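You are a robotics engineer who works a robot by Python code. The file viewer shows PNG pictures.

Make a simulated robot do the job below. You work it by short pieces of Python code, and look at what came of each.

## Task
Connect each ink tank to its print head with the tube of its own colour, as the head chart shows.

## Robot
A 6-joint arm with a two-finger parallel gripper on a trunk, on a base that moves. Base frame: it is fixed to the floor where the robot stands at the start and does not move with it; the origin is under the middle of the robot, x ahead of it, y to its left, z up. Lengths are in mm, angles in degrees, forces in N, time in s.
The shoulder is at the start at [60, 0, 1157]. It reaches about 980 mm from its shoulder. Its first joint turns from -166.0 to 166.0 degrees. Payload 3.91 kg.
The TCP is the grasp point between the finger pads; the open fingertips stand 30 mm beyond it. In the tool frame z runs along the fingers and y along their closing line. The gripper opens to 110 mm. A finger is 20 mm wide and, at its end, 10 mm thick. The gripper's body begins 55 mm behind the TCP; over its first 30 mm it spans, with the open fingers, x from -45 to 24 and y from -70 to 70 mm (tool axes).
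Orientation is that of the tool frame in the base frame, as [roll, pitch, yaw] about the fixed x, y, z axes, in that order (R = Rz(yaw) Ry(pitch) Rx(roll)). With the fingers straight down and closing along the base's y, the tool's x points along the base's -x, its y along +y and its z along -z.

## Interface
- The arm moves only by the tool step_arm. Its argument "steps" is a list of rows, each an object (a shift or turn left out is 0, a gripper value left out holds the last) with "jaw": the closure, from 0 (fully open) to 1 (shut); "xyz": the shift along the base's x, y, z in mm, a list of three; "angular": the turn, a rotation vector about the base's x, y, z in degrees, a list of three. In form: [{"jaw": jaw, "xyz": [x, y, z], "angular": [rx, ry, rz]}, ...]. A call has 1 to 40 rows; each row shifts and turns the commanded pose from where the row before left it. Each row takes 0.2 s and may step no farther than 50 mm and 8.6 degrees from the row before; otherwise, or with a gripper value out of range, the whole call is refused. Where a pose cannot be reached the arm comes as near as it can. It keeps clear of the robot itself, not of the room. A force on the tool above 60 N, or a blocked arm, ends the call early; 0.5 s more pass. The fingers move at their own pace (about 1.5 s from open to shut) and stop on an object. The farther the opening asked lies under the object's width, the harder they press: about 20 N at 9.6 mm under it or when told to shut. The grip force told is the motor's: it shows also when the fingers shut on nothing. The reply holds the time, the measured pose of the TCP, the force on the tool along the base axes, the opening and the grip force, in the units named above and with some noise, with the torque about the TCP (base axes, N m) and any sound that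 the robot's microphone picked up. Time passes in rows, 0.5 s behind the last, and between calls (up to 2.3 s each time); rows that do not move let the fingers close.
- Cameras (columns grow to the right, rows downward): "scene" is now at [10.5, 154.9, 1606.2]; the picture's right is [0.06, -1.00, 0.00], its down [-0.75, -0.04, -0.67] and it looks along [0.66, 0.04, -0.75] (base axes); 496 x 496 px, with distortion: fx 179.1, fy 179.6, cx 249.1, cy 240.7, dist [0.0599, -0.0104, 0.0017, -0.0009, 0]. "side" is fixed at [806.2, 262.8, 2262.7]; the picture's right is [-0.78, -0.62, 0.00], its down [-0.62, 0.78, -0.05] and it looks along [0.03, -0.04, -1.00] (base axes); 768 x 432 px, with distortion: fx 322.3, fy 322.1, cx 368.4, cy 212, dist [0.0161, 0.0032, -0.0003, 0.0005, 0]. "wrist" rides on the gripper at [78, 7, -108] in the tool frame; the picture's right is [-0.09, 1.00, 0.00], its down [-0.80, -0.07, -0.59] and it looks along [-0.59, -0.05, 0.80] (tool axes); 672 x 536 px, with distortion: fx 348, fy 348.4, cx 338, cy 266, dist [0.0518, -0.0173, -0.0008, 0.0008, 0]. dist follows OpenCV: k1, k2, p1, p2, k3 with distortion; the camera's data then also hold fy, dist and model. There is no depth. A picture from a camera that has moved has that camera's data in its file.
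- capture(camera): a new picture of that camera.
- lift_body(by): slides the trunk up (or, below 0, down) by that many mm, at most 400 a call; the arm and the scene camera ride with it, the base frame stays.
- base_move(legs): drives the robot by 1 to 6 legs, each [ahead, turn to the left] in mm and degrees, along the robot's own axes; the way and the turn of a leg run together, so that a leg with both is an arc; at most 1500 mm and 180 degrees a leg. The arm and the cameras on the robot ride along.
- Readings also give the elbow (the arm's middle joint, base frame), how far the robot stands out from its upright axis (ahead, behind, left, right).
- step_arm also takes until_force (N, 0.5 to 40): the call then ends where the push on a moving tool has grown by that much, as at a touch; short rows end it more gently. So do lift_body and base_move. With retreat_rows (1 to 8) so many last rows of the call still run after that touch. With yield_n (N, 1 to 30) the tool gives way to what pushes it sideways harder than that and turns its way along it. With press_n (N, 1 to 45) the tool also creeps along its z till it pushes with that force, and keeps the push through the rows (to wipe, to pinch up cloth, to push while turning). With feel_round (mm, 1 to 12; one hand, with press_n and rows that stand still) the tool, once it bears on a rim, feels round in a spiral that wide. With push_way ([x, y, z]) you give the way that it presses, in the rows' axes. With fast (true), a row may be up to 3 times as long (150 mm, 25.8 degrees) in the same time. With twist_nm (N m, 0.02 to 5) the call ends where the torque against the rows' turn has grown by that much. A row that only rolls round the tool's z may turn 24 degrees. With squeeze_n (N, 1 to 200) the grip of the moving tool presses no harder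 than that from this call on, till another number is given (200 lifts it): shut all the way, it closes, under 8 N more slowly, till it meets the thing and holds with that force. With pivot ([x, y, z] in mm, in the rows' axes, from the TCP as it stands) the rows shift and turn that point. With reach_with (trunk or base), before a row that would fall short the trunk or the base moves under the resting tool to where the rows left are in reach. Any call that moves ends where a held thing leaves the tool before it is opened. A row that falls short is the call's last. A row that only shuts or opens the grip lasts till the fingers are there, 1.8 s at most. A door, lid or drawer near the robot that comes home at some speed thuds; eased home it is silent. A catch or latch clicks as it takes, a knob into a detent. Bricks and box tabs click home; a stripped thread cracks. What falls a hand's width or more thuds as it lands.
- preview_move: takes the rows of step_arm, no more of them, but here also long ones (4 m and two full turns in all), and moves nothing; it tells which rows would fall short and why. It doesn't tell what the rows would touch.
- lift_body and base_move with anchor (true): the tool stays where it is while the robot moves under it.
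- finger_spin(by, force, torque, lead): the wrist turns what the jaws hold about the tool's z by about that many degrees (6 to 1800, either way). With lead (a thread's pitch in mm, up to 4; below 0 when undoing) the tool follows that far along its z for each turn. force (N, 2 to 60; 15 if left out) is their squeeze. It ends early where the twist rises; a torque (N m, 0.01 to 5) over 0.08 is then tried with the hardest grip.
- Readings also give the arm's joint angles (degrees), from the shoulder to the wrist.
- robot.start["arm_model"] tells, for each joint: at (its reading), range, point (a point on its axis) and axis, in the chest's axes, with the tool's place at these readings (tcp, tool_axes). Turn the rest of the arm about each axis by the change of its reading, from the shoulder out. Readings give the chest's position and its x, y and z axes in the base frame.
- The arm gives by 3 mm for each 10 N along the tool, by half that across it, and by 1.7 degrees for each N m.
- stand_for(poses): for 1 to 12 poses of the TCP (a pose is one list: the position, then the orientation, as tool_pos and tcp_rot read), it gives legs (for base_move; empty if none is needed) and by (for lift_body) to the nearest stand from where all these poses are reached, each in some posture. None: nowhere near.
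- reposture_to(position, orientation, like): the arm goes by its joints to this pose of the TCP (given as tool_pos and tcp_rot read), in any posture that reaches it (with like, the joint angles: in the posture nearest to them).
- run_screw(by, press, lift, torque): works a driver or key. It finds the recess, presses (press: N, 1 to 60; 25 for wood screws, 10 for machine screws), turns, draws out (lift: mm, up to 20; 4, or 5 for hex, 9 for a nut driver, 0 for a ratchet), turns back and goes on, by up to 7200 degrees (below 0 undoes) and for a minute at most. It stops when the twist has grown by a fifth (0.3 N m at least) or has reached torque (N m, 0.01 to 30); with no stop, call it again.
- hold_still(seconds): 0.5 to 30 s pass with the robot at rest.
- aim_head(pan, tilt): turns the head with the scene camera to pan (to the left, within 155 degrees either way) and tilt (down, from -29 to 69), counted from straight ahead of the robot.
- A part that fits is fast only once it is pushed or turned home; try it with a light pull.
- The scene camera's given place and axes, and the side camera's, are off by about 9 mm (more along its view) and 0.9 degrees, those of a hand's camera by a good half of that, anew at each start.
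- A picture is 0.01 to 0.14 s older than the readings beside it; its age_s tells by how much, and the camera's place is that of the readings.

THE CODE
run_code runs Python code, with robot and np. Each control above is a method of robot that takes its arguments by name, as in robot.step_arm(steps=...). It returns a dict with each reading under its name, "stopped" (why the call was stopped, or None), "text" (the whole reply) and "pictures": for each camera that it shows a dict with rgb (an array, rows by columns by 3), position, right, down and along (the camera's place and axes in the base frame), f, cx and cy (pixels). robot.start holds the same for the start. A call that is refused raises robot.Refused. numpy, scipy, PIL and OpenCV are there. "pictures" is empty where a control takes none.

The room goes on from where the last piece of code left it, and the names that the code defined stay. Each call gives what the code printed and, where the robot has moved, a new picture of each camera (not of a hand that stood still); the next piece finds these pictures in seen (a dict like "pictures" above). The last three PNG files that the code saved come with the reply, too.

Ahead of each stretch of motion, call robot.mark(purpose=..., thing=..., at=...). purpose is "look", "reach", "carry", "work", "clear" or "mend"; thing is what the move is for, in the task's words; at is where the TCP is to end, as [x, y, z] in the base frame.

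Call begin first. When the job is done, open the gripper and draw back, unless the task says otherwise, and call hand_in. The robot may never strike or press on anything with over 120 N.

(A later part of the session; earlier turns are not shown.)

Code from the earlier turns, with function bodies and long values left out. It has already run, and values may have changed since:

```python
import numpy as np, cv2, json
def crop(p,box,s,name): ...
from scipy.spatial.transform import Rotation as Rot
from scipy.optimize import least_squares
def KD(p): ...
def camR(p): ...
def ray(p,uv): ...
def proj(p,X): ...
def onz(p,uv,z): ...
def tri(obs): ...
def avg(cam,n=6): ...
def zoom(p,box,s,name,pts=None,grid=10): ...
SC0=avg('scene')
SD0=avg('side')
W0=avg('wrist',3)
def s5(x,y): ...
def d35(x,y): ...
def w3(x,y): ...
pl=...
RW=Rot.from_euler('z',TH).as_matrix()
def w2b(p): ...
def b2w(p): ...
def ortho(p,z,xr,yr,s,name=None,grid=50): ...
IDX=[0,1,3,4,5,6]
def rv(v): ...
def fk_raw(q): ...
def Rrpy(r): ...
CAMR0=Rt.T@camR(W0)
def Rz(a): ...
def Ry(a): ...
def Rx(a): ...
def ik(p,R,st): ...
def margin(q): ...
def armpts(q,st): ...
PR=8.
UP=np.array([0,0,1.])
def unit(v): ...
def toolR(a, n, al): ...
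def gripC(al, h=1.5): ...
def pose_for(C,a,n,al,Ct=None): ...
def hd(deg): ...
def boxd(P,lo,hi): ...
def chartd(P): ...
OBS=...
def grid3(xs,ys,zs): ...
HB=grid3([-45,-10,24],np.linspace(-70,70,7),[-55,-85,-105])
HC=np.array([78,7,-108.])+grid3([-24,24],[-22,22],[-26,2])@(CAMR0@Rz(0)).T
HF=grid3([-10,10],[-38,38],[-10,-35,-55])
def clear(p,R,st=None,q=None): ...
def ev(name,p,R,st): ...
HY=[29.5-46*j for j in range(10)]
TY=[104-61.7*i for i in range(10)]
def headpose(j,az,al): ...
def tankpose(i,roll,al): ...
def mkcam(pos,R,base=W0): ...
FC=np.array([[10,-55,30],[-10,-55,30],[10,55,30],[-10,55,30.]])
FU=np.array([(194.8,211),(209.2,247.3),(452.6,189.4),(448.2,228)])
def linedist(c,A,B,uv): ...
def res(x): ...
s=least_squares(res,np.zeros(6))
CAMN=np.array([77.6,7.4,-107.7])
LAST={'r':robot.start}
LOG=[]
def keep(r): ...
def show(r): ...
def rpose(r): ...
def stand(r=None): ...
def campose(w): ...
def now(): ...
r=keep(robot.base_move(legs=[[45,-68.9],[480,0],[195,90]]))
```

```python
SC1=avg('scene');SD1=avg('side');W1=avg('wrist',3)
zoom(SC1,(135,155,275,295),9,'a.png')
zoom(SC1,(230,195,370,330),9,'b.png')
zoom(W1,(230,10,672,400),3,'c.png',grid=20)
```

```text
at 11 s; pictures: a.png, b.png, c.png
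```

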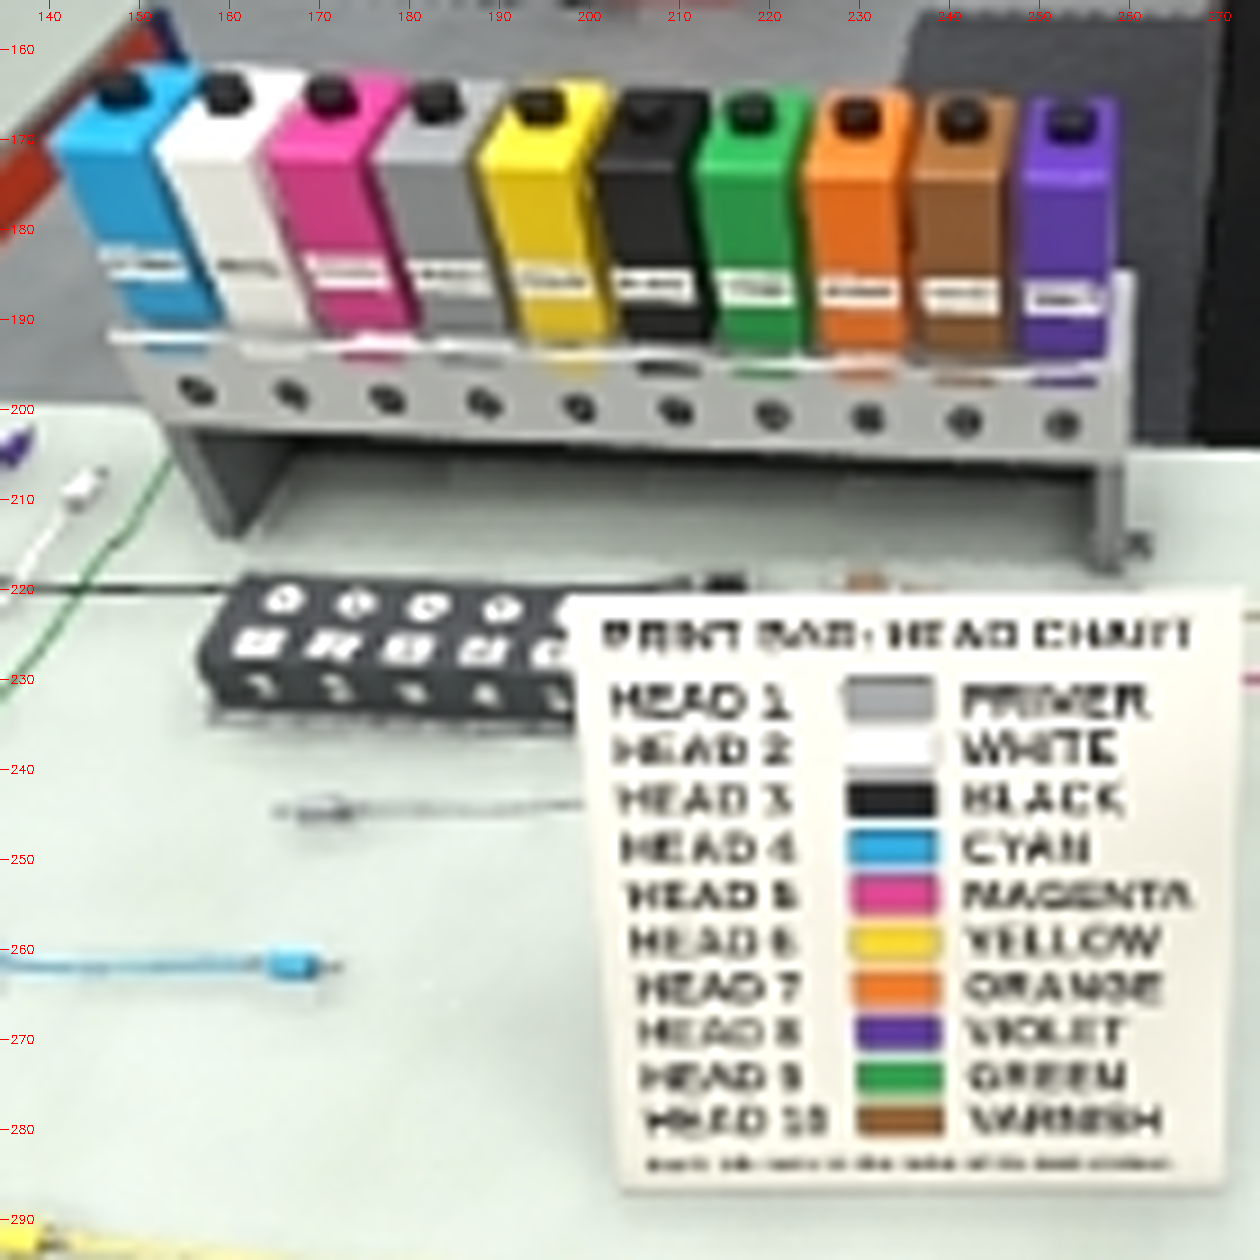

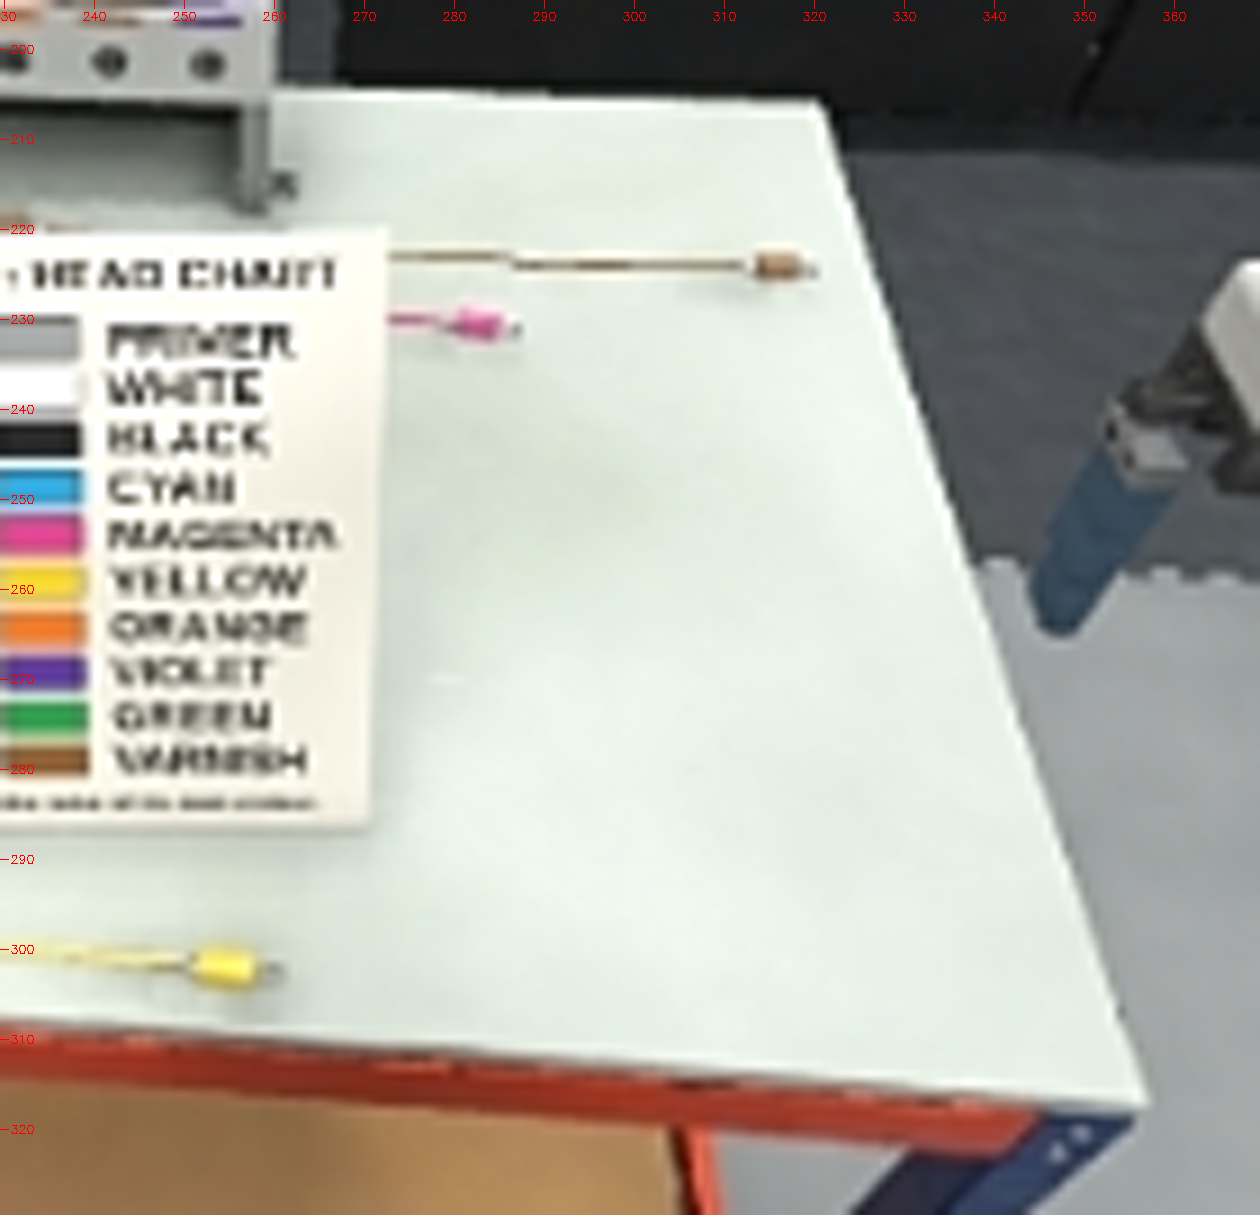

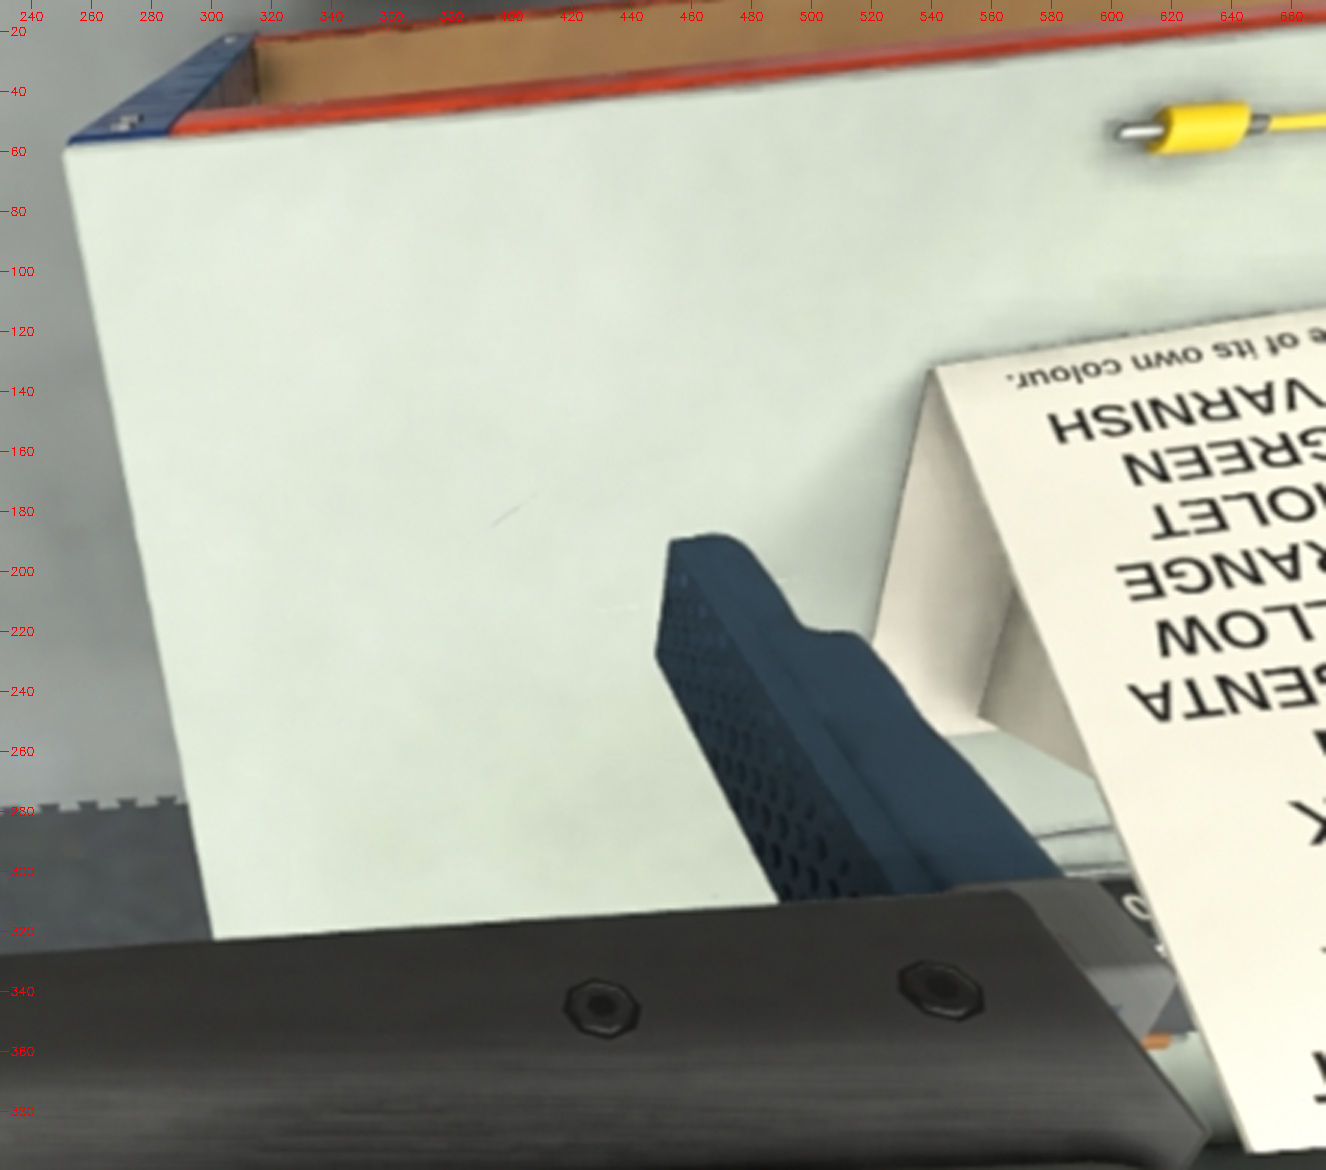

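```python
def zc(x0,y0,s): return lambda x,y:(x0+x/s-.5,y0+y/s-.5)
VIEW={'SC0':('scene',SC0),'SD0':('side',SD0),'W0':('wrist',W0),'SC1':('scene',SC1),'W1':('wrist',W1)}
OB=[]
for k,(a,b,c) in pl.items():
    if k.startswith('cap'): continue
    OB+=[('SC0',k,a),('SD0',k,b)]+([('W0',k,c)] if c else [])
f=zc(185,140,10)
for i,xy in enumerate([(213,555),(316,539),(418,520),(516,503),(612,484),(706,465),(797,451),(887,434),(975,417),(1064,399)]): OB.append(('SC0','t%d'%(i+1),f(*xy)))
for i,xy in enumerate([(462,731),(538,714),(610,701),(681,685),(751,671),(820,656),(888,642)]): OB.append(('SC0','h%d'%(i+2),f(*xy)))
f=zc(270,70,7)
for i,xy in enumerate([(590,1120),(613,1046),(637,972),(660,899),(683,826),(706,753),(729,681)]): OB.append(('SD0','h%d'%(i+2),f(*xy)))
OB+=[('SD0','bkR',f(561,754)),('SD0','brL',f(605,607)),('SD0','mgR',f(874,165)),('SD0','mgL',f(557,921)),('SD0','gyR',f(948,357)),('SD0','brR',d35(539,130)),('SD0','tabNR',d35(952,205)),('SD0','tabNL',d35(612,1325))]
f=zc(135,155,9)
for i,xy in enumerate([(197,391),(292,395),(387,400),(484,404),(580,408),(676,411),(772,416),(868,418),(965,422),(1062,424)]): OB.append(('SC1','t%d'%(i+1),f(*xy)))
for i,xy in enumerate([(284,599),(357,602),(429,606),(502,609)]): OB.append(('SC1','h%d'%(i+1),f(*xy)))
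OB+=[('SC1','gyL',f(326,811)),('SC1','cyR',f(292,966)),('SC1','whF',f(83,487)),('SC1','chTL',f(563,594)),('SC1','chTR',f(1245,588)),('SC1','chBL',f(620,1189)),('SC1','chBR',f(1224,1184))]
f=zc(230,195,9)
OB+=[('SC1','brR',f(778,266)),('SC1','mgR',f(479,326)),('SC1','yelR',f(226,968)),('SC1','tabFR',f(821,101)),('SC1','tabNR',f(1151,1105))]
OB+=[('SC0','tabNL',zc(90,200,4)(118,490))]
f=zc(230,10,3)
OB+=[('W1','tabNR',f(63,149)),('W1','yelR',f(1199,128)),('W1','chBR',f(932,367))]
def rawW(p): return b2w(p['position']),RW.T@camR(p)
def corr(kind,p,E):
    o,R=rawW(p); e=E[kind]
    return mkcam(o+R@e[:3],R@rv(e[3:]),p)
ERR={'scene':np.zeros(6),'side':np.zeros(6),'wrist':np.zeros(6)}
SIG={'scene':.5,'side':.4,'wrist':.6}
MAP={'zt':857.,'h':np.array([903,29.5,913,0,46.]),'t':np.array([1012,104,989,0,61.7])}
PLUGS=['yelL','yelR','cyR','cyL','orN','orF','viN','viF','whN','whF','grN','grF','bkL','gyL','bkR','brL','brR','mgR','mgL','gyR']
PTS={}
def port(k,M=None):
    m=(M or MAP)[k[0]]; i=int(k[1:])-1; return m[:3]+hd(-90+m[3])*m[4]*i
isport=lambda k:k[0] in 'ht' and k[1:].isdigit()
EXTRA=[]
def bundle(verbose=True):
    names=sorted({k for v,k,uv in OB if not isport(k)})
    for k in names:
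        if k not in PTS:
            o=[(corr(*VIEW[v],ERR),uv) for v,kk,uv in OB if kk==k]
            PTS[k]=tri(o)[0] if len(o)>1 else onz(o[0][0],o[0][1],MAP['zt']+PR)[0]
    x0=np.r_[ERR['scene'],ERR['side'],ERR['wrist'],MAP['zt'],MAP['h'],MAP['t'],np.ravel([PTS[k] for k in names])]
    byv={v:[(k,uv) for vv,k,uv in OB if vv==v] for v in VIEW}; byv={v:l for v,l in byv.items() if l}
    def un(x): return {'scene':x[:6],'side':x[6:12],'wrist':x[12:18]},{'zt':x[18],'h':x[19:24],'t':x[24:29]},dict(zip(names,x[29:].reshape(-1,3)))
    def res(x,rep=False):
        E,M,Q=un(x); r=[]
        for v,l in byv.items():
            c=corr(*VIEW[v],E); e=proj(c,[port(k,M) if isport(k) else Q[k] for k,_ in l])-np.array([uv for _,uv in l]); r.append(e.ravel()/SIG[VIEW[v][0]])
            if rep: print(v,'rms %.2f'%np.sqrt((e**2).mean()),[(l[i][0],e[i].round(1).tolist()) for i in range(len(l)) if np.abs(e[i]).max()>1.3])
        c=mkcam(CAMN+CAMR0@E['wrist'][:3],CAMR0@rv(E['wrist'][3:]))
        r.append((proj(c,FC*[1.09,1,1])-FU).ravel()/.7)
        r.append([(Q[k][2]-M['zt']-PR)/.5 for k in names if k in PLUGS or k.startswith('P_')]+[(Q[k][2]-M['zt'])/.5 for k in names if k.startswith('tab')])
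        for k,a,b in(('scene',7,.7),('side',7,.7),('wrist',4,.4)): r.append(E[k]/[a,a,a*1.3,b,b,b])
        for g in EXTRA: r.append(np.ravel(g(E,M,Q)))
        return np.concatenate(r)
    s=least_squares(res,x0,loss='soft_l1',x_scale='jac',max_nfev=30); E,M,Q=un(s.x)
    ERR.update(E);MAP.update(M);PTS.update(Q)
    if verbose: res(s.x,True); print(ERR,MAP,sep='\n')
bundle()
for k,v in PTS.items(): print(k,v)
print('cam in tool',CAMN+CAMR0@ERR['wrist'][:3])
```

```text
SC0 rms 0.22 []
SD0 rms 0.12 []
W0 rms 0.11 []
SC1 rms 0.22 []
W1 rms 0.14 []
{'scene': array([ 3.85, -0.58,  8.12,  0.35, -0.37,  0.4 ]), 'side': array([-4.53,  1.05,  5.41,  0.01, -0.26, -0.1 ]), 'wrist': array([ 4.71, -0.8 ,  1.68, -0.45,  0.27,  0.04])}
{'zt': np.float64(858.6205350673113), 'h': array([912.06,  30.61, 914.14,  -0.05,  45.98]), 't': array([1023.4 ,  102.52,  988.75,   -0.04,   61.87])}
bkL [965.31 286.08 866.62]
bkR [ 999.68 -225.46  866.62]
brL [1001.24 -321.38  866.62]
brR [ 989.42 -834.62  866.64]
chBL [ 548.92 -262.08  864.12]
chBR [ 569.3  -561.94  860.58]
chTL [ 695.87 -251.2  1126.29]
chTR [ 715.05 -550.19 1126.09]
cyL [669.97 463.24 866.61]
cyR [670.65 -51.53 866.63]
grF [1139.74  207.13  866.61]
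grN [626.18 209.41 866.66]
gyL [781.72 -22.08 866.52]
gyR [ 844.   -535.17  866.62]
mgL [ 970.75 -125.6   866.62]
mgR [ 923.97 -637.28  866.62]
orF [1091.19  440.96  866.6 ]
orN [576.43 419.36 866.69]
tabFL [1180.26  543.18  858.64]
tabFR [1178.39 -899.16  858.62]
tabNL [469.39 545.59 858.54]
tabNR [ 465.76 -899.39  858.58]
viF [1114.32  323.77  866.6 ]
viN [600.86 355.62 866.59]
whF [1070.    252.67  866.65]
whN [556.78 284.56 866.7 ]
yelL [507.07  18.07 866.61]
yelR [ 491.87 -495.66  866.68]
cam in tool [  76.82   12.06 -105.88]
at 11 s; pictures: none, as the robot has not moved
```

```python
ZT=MAP['zt']
def chartd(P):
    Q=(P-[549,-262,0])@Rz(3.8)
    a=np.array([0,857.]);b=np.array([148,1128.]);c=np.array([195,857.])
    p=Q[:,[0,2]]
    def seg(u,v):
        t=np.clip((p-u)@(v-u)/((v-u)@(v-u)),0,1); return np.linalg.norm(p-u-t[:,None]*(v-u),axis=1)
    d=np.minimum(np.minimum(seg(a,b),seg(b,c)),seg(a,c))
    cr=lambda u,v:(v[0]-u[0])*(p[:,1]-u[1])-(v[1]-u[1])*(p[:,0]-u[0])
    ins=(cr(a,b)<0)&(cr(b,c)<0)&(cr(c,a)<0); d[ins]=0
    dy=np.maximum(np.maximum(Q[:,1]-2,-302-Q[:,1]),0); return np.hypot(d,dy)
OBS={'rack':lambda P:boxd(P,[1023,-497,857],[1150,145,1150]),'bar':lambda P:boxd(P,[858,-425,857],[943,72,914]),'chart':chartd,'table':lambda P:boxd(P,[466,-900,780],[1180,1500,ZT])}
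def clear(p,R,st=None,q=None):
    S=[(p+HB@R.T,0,'body'),(p+HC@R.T,0,'cam'),(p+HF@R.T,0,'fing'),(p-np.outer([120,150,180],R[:,2]),44,'flange'),((p-205*R[:,2])[None],58,'wrist')]
    if q is not None:
        s,e,w=armpts(q,st); t=np.linspace(0,1,20)[:,None]
        S+=[(e+t*(w-e),50-10*t[:,0],'fore'),(s+t*(e-s),62,'upper')]
    best=(1e9,'')
    for P,r,nm in S:
        for k,f in OBS.items():
            if nm=='fing' and k=='table': continue
            d=(f(P)-r).min()
            if d<best[0]: best=(round(float(d)),nm+'-'+k)
    return best
HAX=np.array([0,0,-1.]); TAX=np.array([1.,0,0])
def headpose(j,az,al): return pose_for(port('h%d'%j)+[0,0,13],HAX,hd(az),al)
def tankpose(i,roll,al): return pose_for(port('t%d'%i)-[13,0,0],TAX,[0,np.sin(np.radians(roll)),np.cos(np.radians(roll))],al)
for st in [(184,-650,0.8,1182),(184,-650,0.8,1157)]:
    print('==',st)
    for al in (45,50,55):
        ev('brownR%d'%al,*pose_for(PTS['brR'],hd(-90),UP,al),st)
        for nd in (-94,-80,-110): ev('magR%d %d'%(al,nd),*pose_for(PTS['mgR'],hd(nd),UP,al),st)
    for az in (-70,-90,-110):
        ev('h10 %d'%az,*headpose(10,az,42),st)
    for roll in (-40,-30,-15,0,15):
        ev('t9 %d'%roll,*tankpose(9,roll,45),st)
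zoom(SD1,(500,0,768,200),5,'a.png',grid=20)
```

```text
== (184, -650, 0.8, 1182)
brownR45 [([3, 86, 33, -49, 69, -70], 31), ([3, 86, 33, 131, -69, 110], 31)] (37, 'body-table')
magR45 -94 [([-13, 77, 51, -44, 75, -51], 40), ([-13, 77, 51, 136, -75, 129], 28)] (-5, 'fore-chart')
magR45 -80 [([-14, 71, 65, -53, 62, -51], 47), ([-14, 71, 65, 127, -62, 129], 37)] (4, 'fore-chart')
magR45 -110 [([-12, 89, 24, -37, 94, -51], 21), ([-12, 89, 24, 143, -94, 129], 21)] (-42, 'fore-chart')
brownR50 [([4, 84, 34, -44, 67, -73], 32), ([4, 84, 34, 136, -67, 107], 28)] (44, 'body-table')
magR50 -94 [([-12, 75, 54, -41, 71, -52], 43), ([-12, 75, 54, 139, -71, 128], 25)] (7, 'fore-chart')
magR50 -80 [([-13, 70, 66, -49, 59, -55], 48), ([-13, 70, 66, 131, -59, 125], 33)] (13, 'fore-chart')
magR50 -110 [([-11, 84, 34, -33, 87, -49], 28), ([-11, 84, 34, 147, -87, 131], 17)] (-24, 'fore-chart')
brownR55 [([5, 83, 35, -39, 66, -76], 33), ([5, 83, 35, 141, -66, 104], 23)] (51, 'body-table')
magR55 -94 [([-11, 73, 56, -37, 67, -54], 45), ([-11, 73, 56, 143, -67, 126], 21)] (18, 'fore-chart')
magR55 -80 [([-11, 68, 67, -44, 55, -58], 50), ([-11, 68, 67, 136, -55, 122], 28)] (21, 'fore-chart')
magR55 -110 [([-10, 80, 41, -30, 81, -49], 34), ([-10, 80, 41, 150, -81, 131], 14)] (-2, 'wrist-rack')
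h10 -70 [([-8, 74, 47, 43, 74, -119], 41), ([-8, 74, 47, -137, -74, 61], 27)] (8, 'body-rack')
h10 -90 [([-8, 65, 68, 54, 55, -116], 53), ([-8, 65, 68, -126, -55, 64], 38)] (33, 'fing-bar')
h10 -110 [([-10, 58, 82, 70, 38, -117], 55), ([-10, 58, 82, -110, -38, 63], 54)] (33, 'fing-bar')
t9 -40 [([-13, 56, 84, 133, 22, 84], 31), ([-13, 56, 84, -47, -22, -96], 62)] (29, 'cam-rack')
t9 -30 [([-15, 55, 82, 138, 12, 74], 26), ([-15, 55, 82, -42, -12, -106], 63)] (29, 'cam-rack')
t9 -15 [([-19, 55, 80, -108, 4, -48], 56), ([-19, 55, 80, 72, -4, 132], 40)] (29, 'cam-rack')
t9 0 [([-22, 56, 75, -71, 17, -93], 62), ([-22, 56, 75, 109, -17, 87], 55)] (29, 'cam-rack')
t9 15 [([-26, 59, 70, -69, 31, -104], 59), ([-26, 59, 70, 111, -31, 76], 53)] (29, 'cam-rack')
== (184, -650, 0.8, 1157)
brownR45 [([3, 82, 36, -49, 69, -70], 34), ([3, 82, 36, 131, -69, 110], 33)] (37, 'body-table')
magR45 -94 [([-13, 75, 53, -44, 75, -51], 40), ([-13, 75, 53, 136, -75, 129], 28)] (-8, 'fore-chart')
magR45 -80 [([-14, 68, 67, -52, 63, -52], 50), ([-14, 68, 67, 128, -63, 128], 36)] (0, 'fore-chart')
magR45 -110 [([-12, 85, 29, -37, 93, -50], 22), ([-12, 85, 29, 143, -93, 130], 21)] (-41, 'fore-chart')
brownR50 [([4, 81, 37, -44, 68, -73], 35), ([4, 81, 37, 136, -68, 107], 28)] (44, 'body-table')
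magR50 -94 [([-12, 72, 55, -40, 71, -53], 44), ([-12, 72, 55, 140, -71, 127], 24)] (3, 'fore-chart')
magR50 -80 [([-13, 67, 68, -48, 59, -56], 51), ([-13, 67, 68, 132, -59, 124], 32)] (8, 'fore-chart')
magR50 -110 [([-11, 81, 37, -33, 87, -49], 28), ([-11, 81, 37, 147, -87, 131], 17)] (-25, 'fore-chart')
brownR55 [([5, 80, 37, -39, 66, -77], 35), ([5, 80, 37, 141, -66, 103], 23)] (51, 'body-table')
magR55 -94 [([-11, 70, 58, -37, 68, -55], 47), ([-11, 70, 58, 143, -68, 125], 21)] (13, 'fore-chart')
magR55 -80 [([-11, 66, 68, -43, 56, -60], 52), ([-11, 66, 68, 137, -56, 120], 27)] (17, 'fore-chart')
magR55 -110 [([-10, 77, 43, -30, 81, -49], 34), ([-10, 77, 43, 150, -81, 131], 14)] (-5, 'fore-chart')
h10 -70 [([-8, 71, 48, 43, 75, -118], 40), ([-8, 71, 48, -137, -75, 62], 27)] (8, 'body-rack')
h10 -90 [([-8, 62, 69, 53, 56, -115], 56), ([-8, 62, 69, -127, -56, 65], 37)] (33, 'fing-bar')
h10 -110 [([-10, 56, 83, 68, 38, -114], 58), ([-10, 56, 83, -112, -38, 66], 52)] (32, 'fore-chart')
t9 -40 [([-13, 54, 84, 130, 21, 88], 34), ([-13, 54, 84, -50, -21, -92], 63)] (29, 'cam-rack')
t9 -30 [([-15, 53, 83, 131, 11, 82], 33), ([-15, 53, 83, -49, -11, -98], 64)] (29, 'cam-rack')
t9 -15 [([-19, 52, 80, -76, 4, -80], 66), ([-19, 52, 80, 104, -4, 100], 60)] (29, 'cam-rack')
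t9 0 [([-22, 54, 76, -65, 18, -100], 64), ([-22, 54, 76, 115, -18, 80], 49)] (29, 'cam-rack')
t9 15 [([-26, 57, 70, -66, 32, -107], 61), ([-26, 57, 70, 114, -32, 73], 50)] (29, 'cam-rack')
at 11 s; pictures: a.png
```

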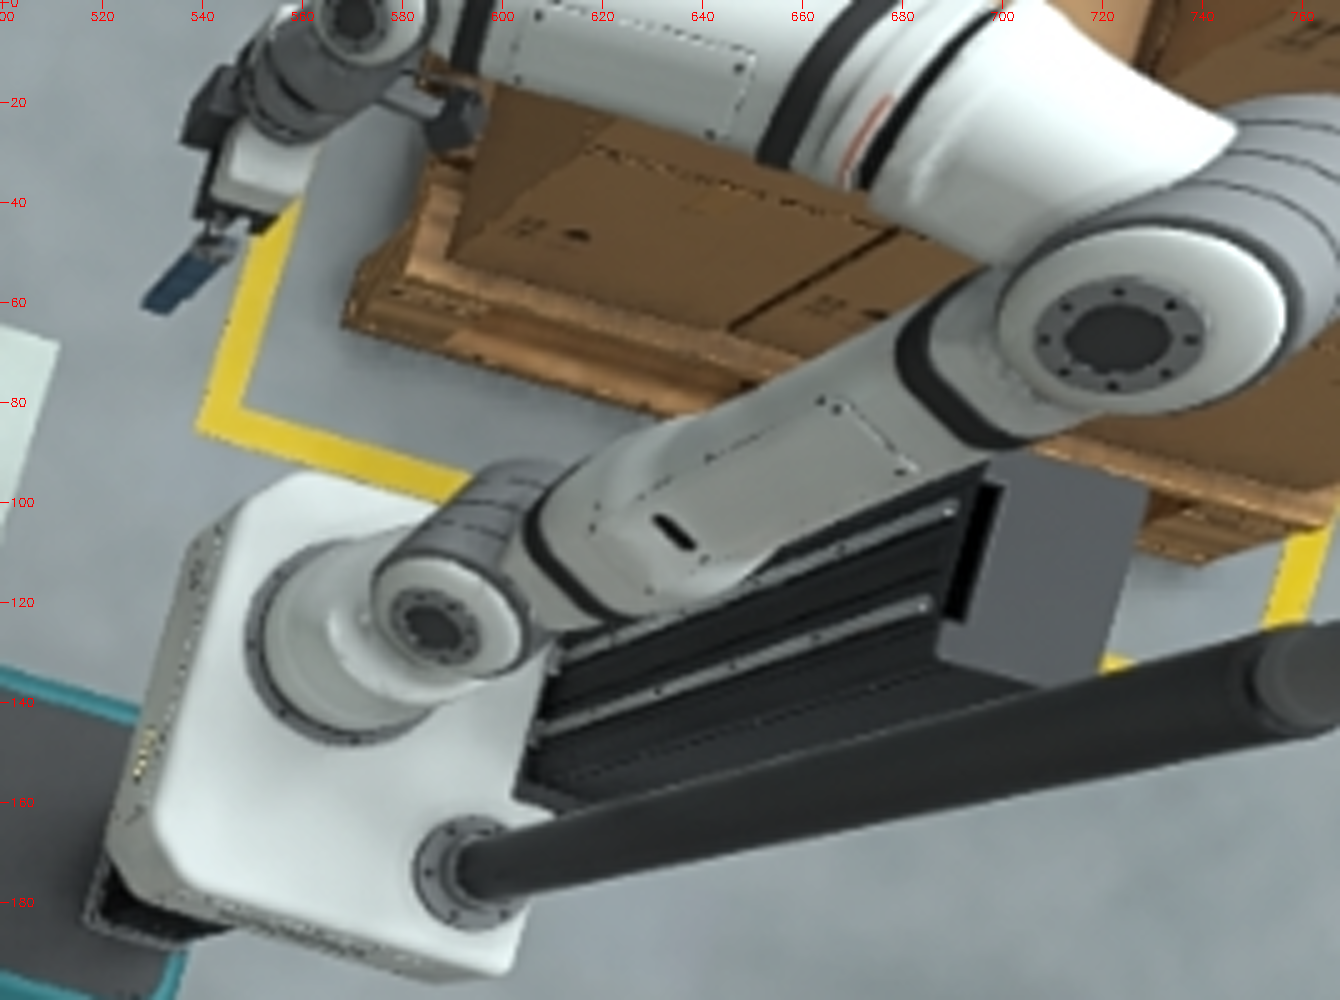

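```python
from scipy.interpolate import CubicSpline, PchipInterpolator
from scipy.spatial.transform import RotationSpline
def ang(R1,R2): return np.degrees(Rot.from_matrix(R2@R1.T).magnitude())
def path(wps,start=None,v=0.9,ramp=(2.,3.),pchip=True):
    W=[start or now()]+list(wps)
    Pp=np.array([w[0] for w in W]); Rr=[w[1] for w in W]
    d=[max(np.linalg.norm(Pp[i+1]-Pp[i])/50,ang(Rr[i],Rr[i+1])/8.6,1e-3) for i in range(len(W)-1)]
    u=np.r_[0,np.cumsum(d)]
    fp=(PchipInterpolator if pchip else CubicSpline)(u,Pp); fr=RotationSpline(u,Rot.from_matrix(np.array(Rr)))
    uu=np.linspace(0,u[-1],600); pp=fp(uu); rr=fr(uu)
    e=np.maximum(np.linalg.norm(np.diff(pp,axis=0),axis=1)/50,np.degrees((rr[1:]*rr[:-1].inv()).magnitude())/8.6)
    s=np.r_[0,np.cumsum(e)]; S=s[-1]
    for n in range(1,200):
        k=np.arange(n)+.5; w=np.minimum(1,np.minimum(k/ramp[0],(n-k)/ramp[1]))
        if w.sum()*v>=S: break
    ss=np.cumsum(w)/w.sum()*S; uk=np.interp(ss,s,uu)
    return [W[0]]+[(fp(x),fr(x).as_matrix()) for x in uk]
def torows(tr,jaw=None):
    rows=[]
    for i in range(1,len(tr)):
        r={'xyz':w2b(tr[i][0]-tr[i-1][0]).round(3).tolist(),'angular':w2b(np.degrees(Rot.from_matrix(tr[i][1]@tr[i-1][1].T).as_rotvec())).round(4).tolist()}
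        if jaw is not None:
            j=jaw(i,len(tr)-1) if callable(jaw) else jaw
            if j is not None: r['jaw']=float(j)
        rows.append(r)
    return rows
def qnow(): return np.array(LAST['r']['joint angles'])[IDX]
def check(tr,st=None,q=None,verbose=False):
    st=st or stand(); q=qnow() if q is None else q; worst=(1e9,''); mm=1e9; dq=0; m6=1e9
    for i,(p,R) in enumerate(tr[1:]):
        s=ik(p,R,st)
        if not s: print('row',i,'out of reach',p); return None
        qn=min(s,key=lambda x:np.abs(x-q).sum()); dq=max(dq,np.abs(qn-q).max()); q=qn
        c=clear(p,R,st,q); mm=min(mm,margin(q)); m6=min(m6,abs(q[4]))
        if c[0]<worst[0]: worst=c+(i,)
        if verbose: print(i,p.round(),q.round(),c)
    print('rows',len(tr)-1,'clear',worst,'joint margin %.0f'%mm,'max dq %.0f'%dq,'min|q6| %.0f'%m6,'q end',q.round())
    return q
def jw(w): return 1-w/110
def run(tr,jaw=None,**kw):
    rows=torows(tr,jaw)
    for i in range(0,len(rows),40):
        r=keep(robot.step_arm(steps=rows[i:i+40],**kw))
        if r['stopped']: break
    show(r); p,R=now(); print('   miss',p-tr[-1][0],'%.2f deg'%ang(R,tr[-1][1])); return r
def mark(purpose,thing,p): robot.mark(purpose=purpose,thing=thing,at=w2b(p).round(1).tolist())
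def off(pose,d): return (pose[0]+np.array(d,float),pose[1])
g=pose_for(PTS['brR'],hd(-90),UP,45); hov=off(g,[0,25,60])
mark('reach','varnish tube',g[0])
r=keep(robot.base_move(legs=[[26,0]])); show(r); print(stand())
tr=path([hov]); check(tr); print(robot.preview_move(steps=torows(tr))['text'])
```

```text
t 11.8 tcpW [ 525.67 -810.48 1198.9 ] F [-0.39 -0.17  0.5 ] T [0.02 0.02 0.05] w 109.9 gf 0.0 q [31, -8, 128, 0, 60, -31] stop: None
(np.float64(184.89803889149914), np.float64(-649.7244302118228), 0.8999999999999986, np.float64(1156.5))
rows 16 clear (66, 'fore-chart', 15) joint margin 20 max dq 9 min|q6| 56 q end [  1.  75.  41. -48.  72. -71.]
every row is in reach
at 12 s; pictures: scene, wrist, side
```

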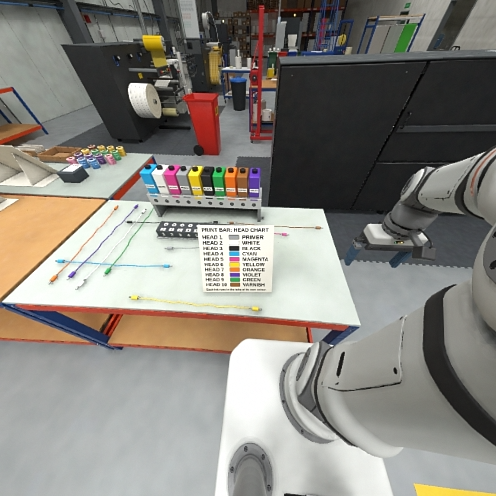

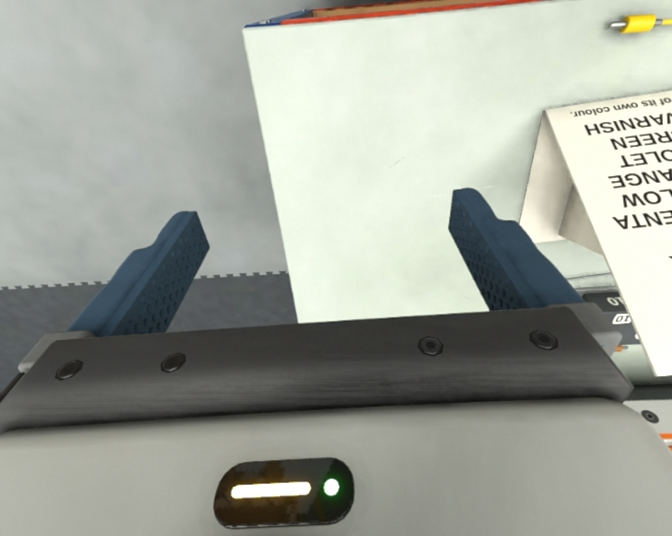

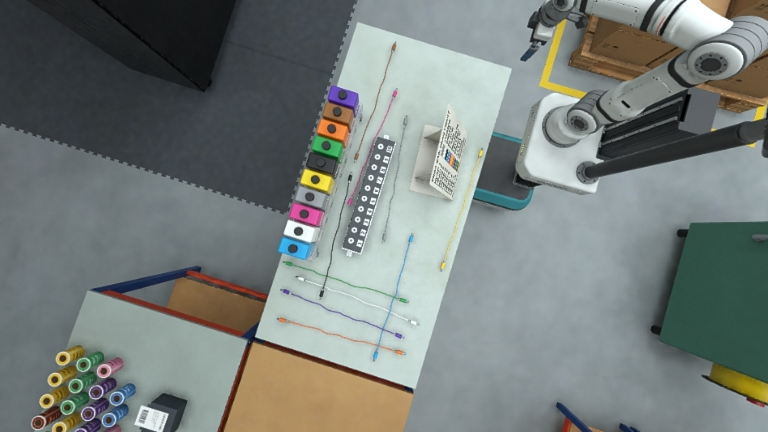

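```python
r=run(tr,jaw=jw(42))
W2=avg('wrist',2)
def wc(p): return corr('wrist',p,ERR)
print(proj(wc(W2),[PTS['brR']]))
u,v=proj(wc(W2),[PTS['brR']])[0].astype(int)
zoom(W2,(u-70,v-70,u+70,v+60),8,'a.png',pts=proj(wc(W2),[PTS['brR']]))
```

```text
t 15.5 tcpW [ 987.76 -791.03  946.8 ] F [-0.54 -0.01 -0.1 ] T [-0.02  0.02  0.  ] w 41.8 gf 0.1 q [1, 74, 42, -48, 72, -70] stop: None
    joints allow a turn about the tool's z of: [240.0, -100.0]
   miss [-1.58  0.76  0.01] 0.26 deg
[[328.73 212.57]]
at 15 s; pictures: scene, wrist, side, a.png
```

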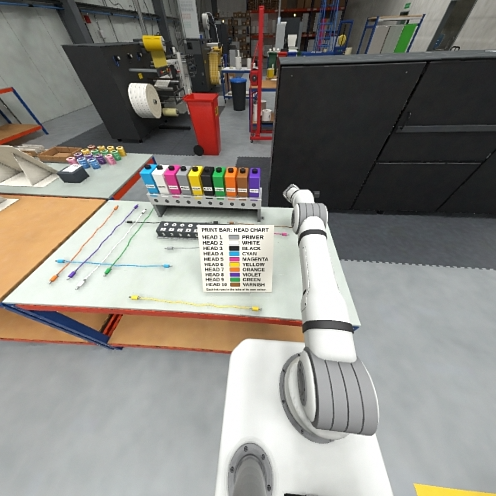

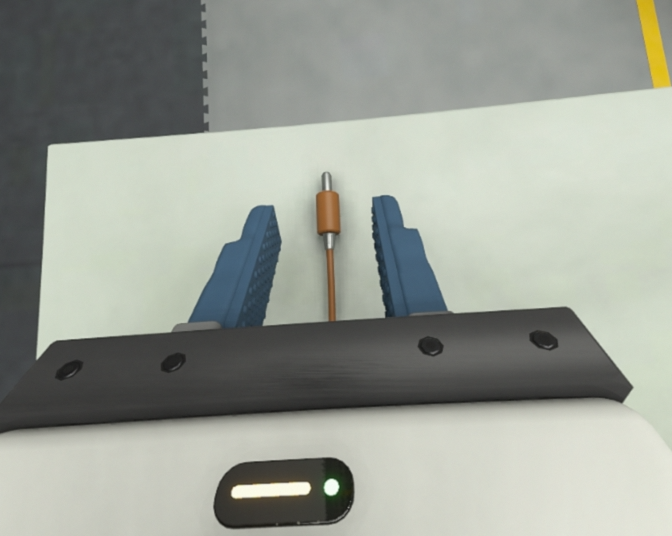

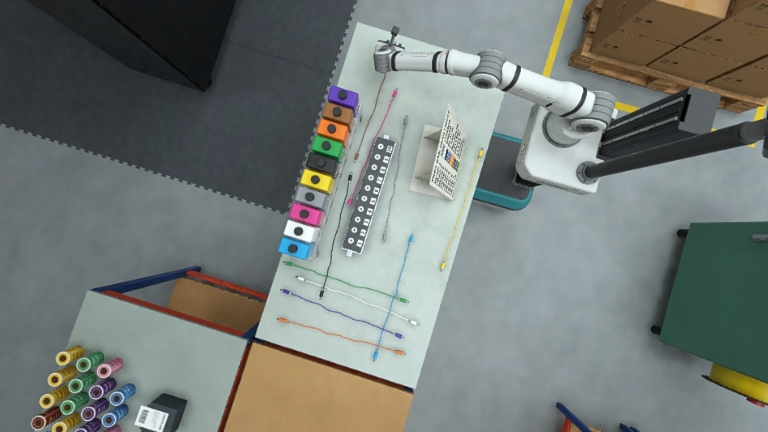

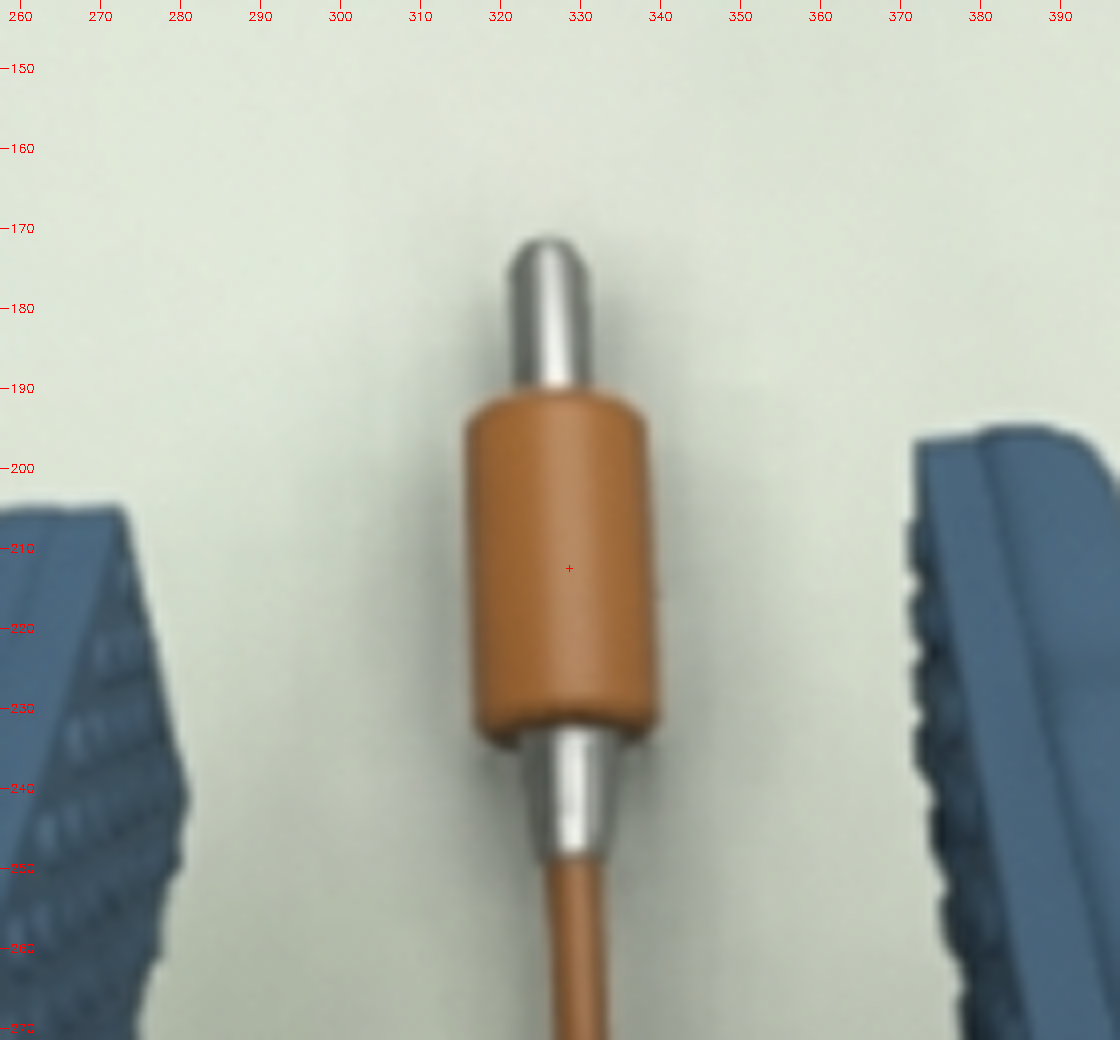

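```python
from scipy.ndimage import map_coordinates, gaussian_filter
PD={'R':7.,'H':13.,'rn':3.,'tip':27.,'bar':-22.}
def plug_contour(c,C,a,D=PD):
    # outline points of the plug and their outward directions (3D), with a part label
    v=C-c['position']; e1=unit(np.cross(a,v)); e2=np.cross(a,e1)
    if e2@v>0: e2=-e2      # e2 towards the camera
    dist=np.linalg.norm(v-(v@a)*a); P=[];N=[];L=[]
    def side(s,r,l):
        k=r/dist
        for sg in(1,-1): P.append(C+a*s+r*(sg*e1*np.sqrt(1-k*k)+e2*k));N.append(sg*e1);L.append(l)
    for s in np.linspace(-D['H']+2.5,D['H']-2.5,10): side(s,D['R'],'side')
    for s in np.linspace(D['H']+4,D['tip']-4,6): side(s,D['rn'],'nose')
    for s in np.linspace(D['bar']+1.5,-D['H']-2.5,3): side(s,2.4+(s-D['bar'])/(-D['H']-D['bar'])*1.4,'barb')
    for s,sg,l in((D['H'],1,'front'),(-D['H'],-1,'back')):
        facing=((c['position']-C-a*s)@a)*sg>0
        for t in ((-55,-45,45,55) if facing else (-50,-35,-18,0,18,35,50)):
            t=np.radians(t); P.append(C+a*s+(D['R']-.6)*(np.sin(t)*e1+np.cos(t)*e2*(-1 if facing else 1)));N.append(sg*a);L.append(l)
    T=C+a*(D['tip']-D['rn']); vv=unit(T-c['position']); f=unit(a-(a@vv)*vv)
    for t in np.radians([-30,-15,0,15,30]):
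        n=np.cos(t)*f+np.sin(t)*e1; P.append(T+n*D['rn']);N.append(n);L.append('tip')
    return np.array(P),np.array(N),np.array(L)
def edges(img,U,Nn,w):
    t=np.arange(-w-1,w+1.01,.25); T=np.c_[-Nn[:,1],Nn[:,0]]; prof=0
    for o in(-.7,0,.7):
        Q=U[:,None]+t[None,:,None]*Nn[:,None]+o*T[:,None]
        prof=prof+np.stack([map_coordinates(img[...,k],[Q[...,1],Q[...,0]],order=1) for k in range(3)],-1)/3
    g=np.linalg.norm(prof[:,4:]-prof[:,:-4],axis=2); tt=t[2:-2]
    gw=g*np.exp(-.5*(tt/(w*.9))**2); i=gw.argmax(1); out=[]
    for k in range(len(U)):
        lo,hi=max(i[k]-3,0),min(i[k]+4,len(tt)); ww=np.maximum(g[k,lo:hi]-.6*g[k,i[k]],0)+1e-9; out.append((ww*tt[lo:hi]).sum()/ww.sum())
    return np.array(out),g[np.arange(len(U)),i]
def fitplug(c,C0,a0,prior,skip=(),ws=(4,3,2,1.5),name=None,free=False,maskf=None):
    img=c['rgb'].astype(float); C0=np.array(C0,float);a0=unit(a0); x=np.zeros(6+5*free); keys=list(PD)
    def un(x): return C0+x[:3],rv(x[3:6])@a0,({k:PD[k]+x[6+i] for i,k in enumerate(keys)} if free else PD)
    for w in ws:
        P,N,L=plug_contour(c,*un(x)); U=proj(c,P); Nn=proj(c,P+N*.1)-U; Nn/=np.linalg.norm(Nn,axis=1,keepdims=True)
        d,g=edges(img,U,Nn,w); ok=(g>6)&~np.isin(L,skip)
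        if maskf is not None: ok&=maskf(P)
        Tg=U+Nn*d[:,None]; L0=L
        def res(x):
            C,a,D=un(x); P,N,L=plug_contour(c,C,a,D)
            if len(P)!=len(L0) or (L!=L0).any():
                P0,_,_=plug_contour(c,*un(xs)); P=P0+(C-un(xs)[0])
            e=((proj(c,P)-Tg)*Nn).sum(1)[ok]/.35
            return np.r_[np.sign(e)*np.sqrt(2*np.log1p(e*e/2)),prior(C,a),(x[3:6]@a0),x[6:]/3]
        xs=x.copy(); s=least_squares(res,x,diff_step=None,x_scale=1); x=s.x
    C,a,D=un(x); P,N,L=plug_contour(c,C,a,D); U=proj(c,P)
    if name:
        u,v=proj(c,[C])[0].astype(int); zoom(c,(max(u-60,0),max(v-70,0),u+60,v+60),5,name,pts=U,grid=20)
    e=((U-Tg)*Nn).sum(1) if len(U)==len(Tg) else np.zeros(len(ok))
    return C,a,D,round(float(np.median(np.abs(e[ok]))),2),int(ok.sum())
PR=7.
VIEW['W2']=('wrist',W2)
zoom(W2,(30,125,90,165),12,'b.png')
C,a,D,e,n=fitplug(wc(W2),PTS['brR']+[.5,0,0],hd(-90),lambda C,a:[(C[2]-866.5)/.05,a[2]/.002],name='a.png',free=True); print(C,a,D,e,n)
```

```text
[ 990.18 -834.08  866.5 ] [-0.02 -1.   -0.  ] {'R': np.float64(7.326657680486612), 'H': np.float64(12.604150407967174), 'rn': np.float64(3.1793394276347016), 'tip': np.float64(27.552607898776238), 'bar': np.float64(-21.025408570890182)} 0.1 54
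at 15 s; pictures: b.png, a.png
```

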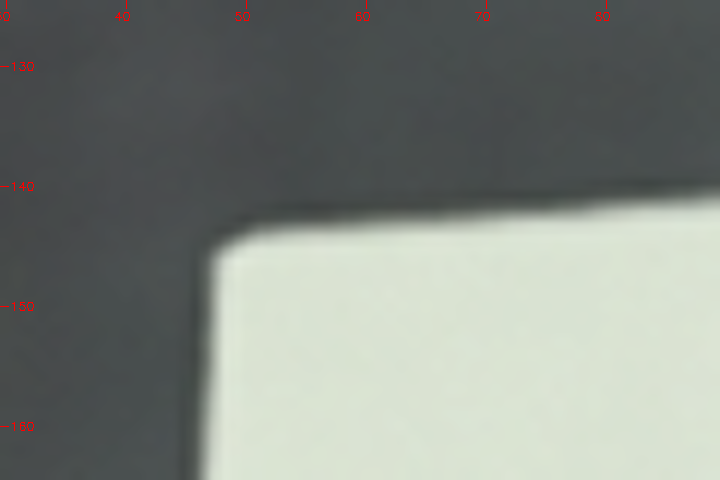

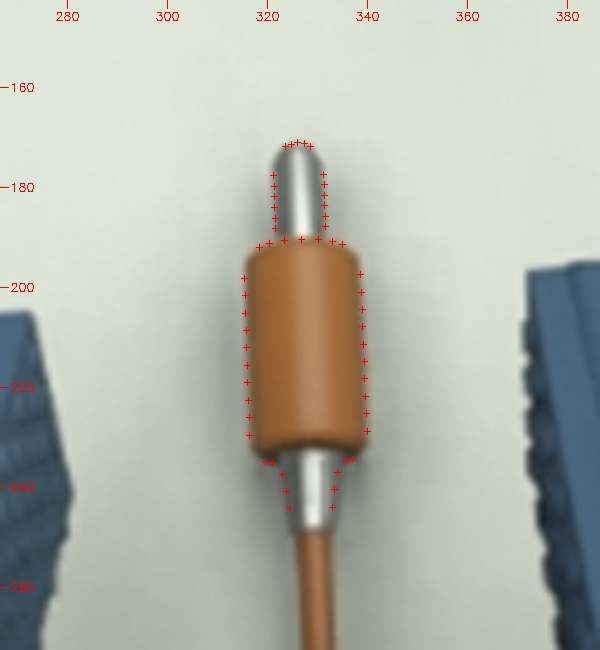

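```python
PD.update(R=7.33,H=12.6,rn=3.18,tip=27.55,bar=-21.)
PR=7.3
OB+=[('W2','brR',tuple(proj(wc(W2),[C])[0])),('W2','tabFR',(47.2,144.0))]
FC=np.r_[FC,[[10,-20.9,30],[-10,-20.9,30],[10,20.9,30]]]; FU=np.r_[FU,[(273,204.8),(281,241),(372,196.5)]]
bundle(); ZT=MAP['zt']
def wtool(p): return mkcam(CAMN+CAMR0@ERR['wrist'][:3],CAMR0@rv(ERR['wrist'][3:]),p)
print(proj(wtool(W2),FC*[1.09,1,1])-FU)
def ontable(C,a): return [(C[2]-ZT-PR)/.05,a[2]/.002]
C,a,D,e,n=fitplug(wc(W2),PTS['brR'],hd(-91),ontable); print(C,a,e,n)
def gripC(al,h=1.2):
    c,s=np.cos(np.radians(al)),np.sin(np.radians(al))
    a=np.array([s,0,c]); n=np.array([c,0,-s]); sc=9.6-20*s
    return np.array([-10,0,30.])-a*sc+n*(PR-h)
g=pose_for(C,a,UP,45); print(g[0],gripC(45))
tr=path([off(g,[0,0,7])],v=.6,ramp=(1.5,2)); check(tr); r=run(tr)
W3=avg('wrist',2)
C3,a3,D,e,n=fitplug(wc(W3),C,a,ontable,name='a.png',free=True); print(C3,a3,D,e,n)
```

```text
SC0 rms 0.22 []
SD0 rms 0.13 []
W0 rms 0.09 []
SC1 rms 0.22 []
W1 rms 0.12 []
W2 rms 0.04 []
{'scene': array([ 4.  , -0.6 ,  8.17,  0.36, -0.37,  0.39]), 'side': array([-4.57,  1.12,  5.31,  0.02, -0.26, -0.11]), 'wrist': array([ 4.73, -1.38,  1.79, -0.54,  0.26,  0.02])}
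{'zt': np.float64(859.2829641926982), 'h': array([912.18,  30.52, 914.37,  -0.03,  45.99]), 't': array([1023.41,  102.42,  988.97,   -0.02,   61.86])}
[[-0.32 -0.92]
 [ 1.11  4.36]
 [ 0.37 -0.55]
 [-0.81  5.6 ]
 [-0.01 -0.78]
 [ 1.4   5.31]
 [-1.35 -0.48]]
[ 990.2  -834.24  866.58] [-0.03 -1.   -0.  ] 0.11 54
[ 990.69 -815.57  888.77] [-2.47  0.   28.9 ]
rows 4 clear (44, 'body-table', 3) joint margin 31 max dq 3 min|q6| 72 q end [  3.  83.  33. -48.  72. -71.]
t 16.7 tcpW [ 988.96 -816.25  894.2 ] F [-0.5   0.09 -0.3 ] T [-0.02  0.04  0.  ] w 41.8 gf 0.1 q [3, 82, 34, -48, 71, -71] stop: None
    joints allow a turn about the tool's z of: [240.0, -100.0]
   miss [ 1.07 -0.21 -1.22] 0.37 deg
[ 990.89 -835.15  866.58] [-0.02 -1.   -0.  ] {'R': np.float64(7.246279548432757), 'H': np.float64(11.794816959387067), 'rn': np.float64(3.1641805710162374), 'tip': np.float64(26.734960960585802), 'bar': np.float64(-23.5970305964999)} 0.13 53
at 17 s; pictures: scene, wrist, side, a.png
```

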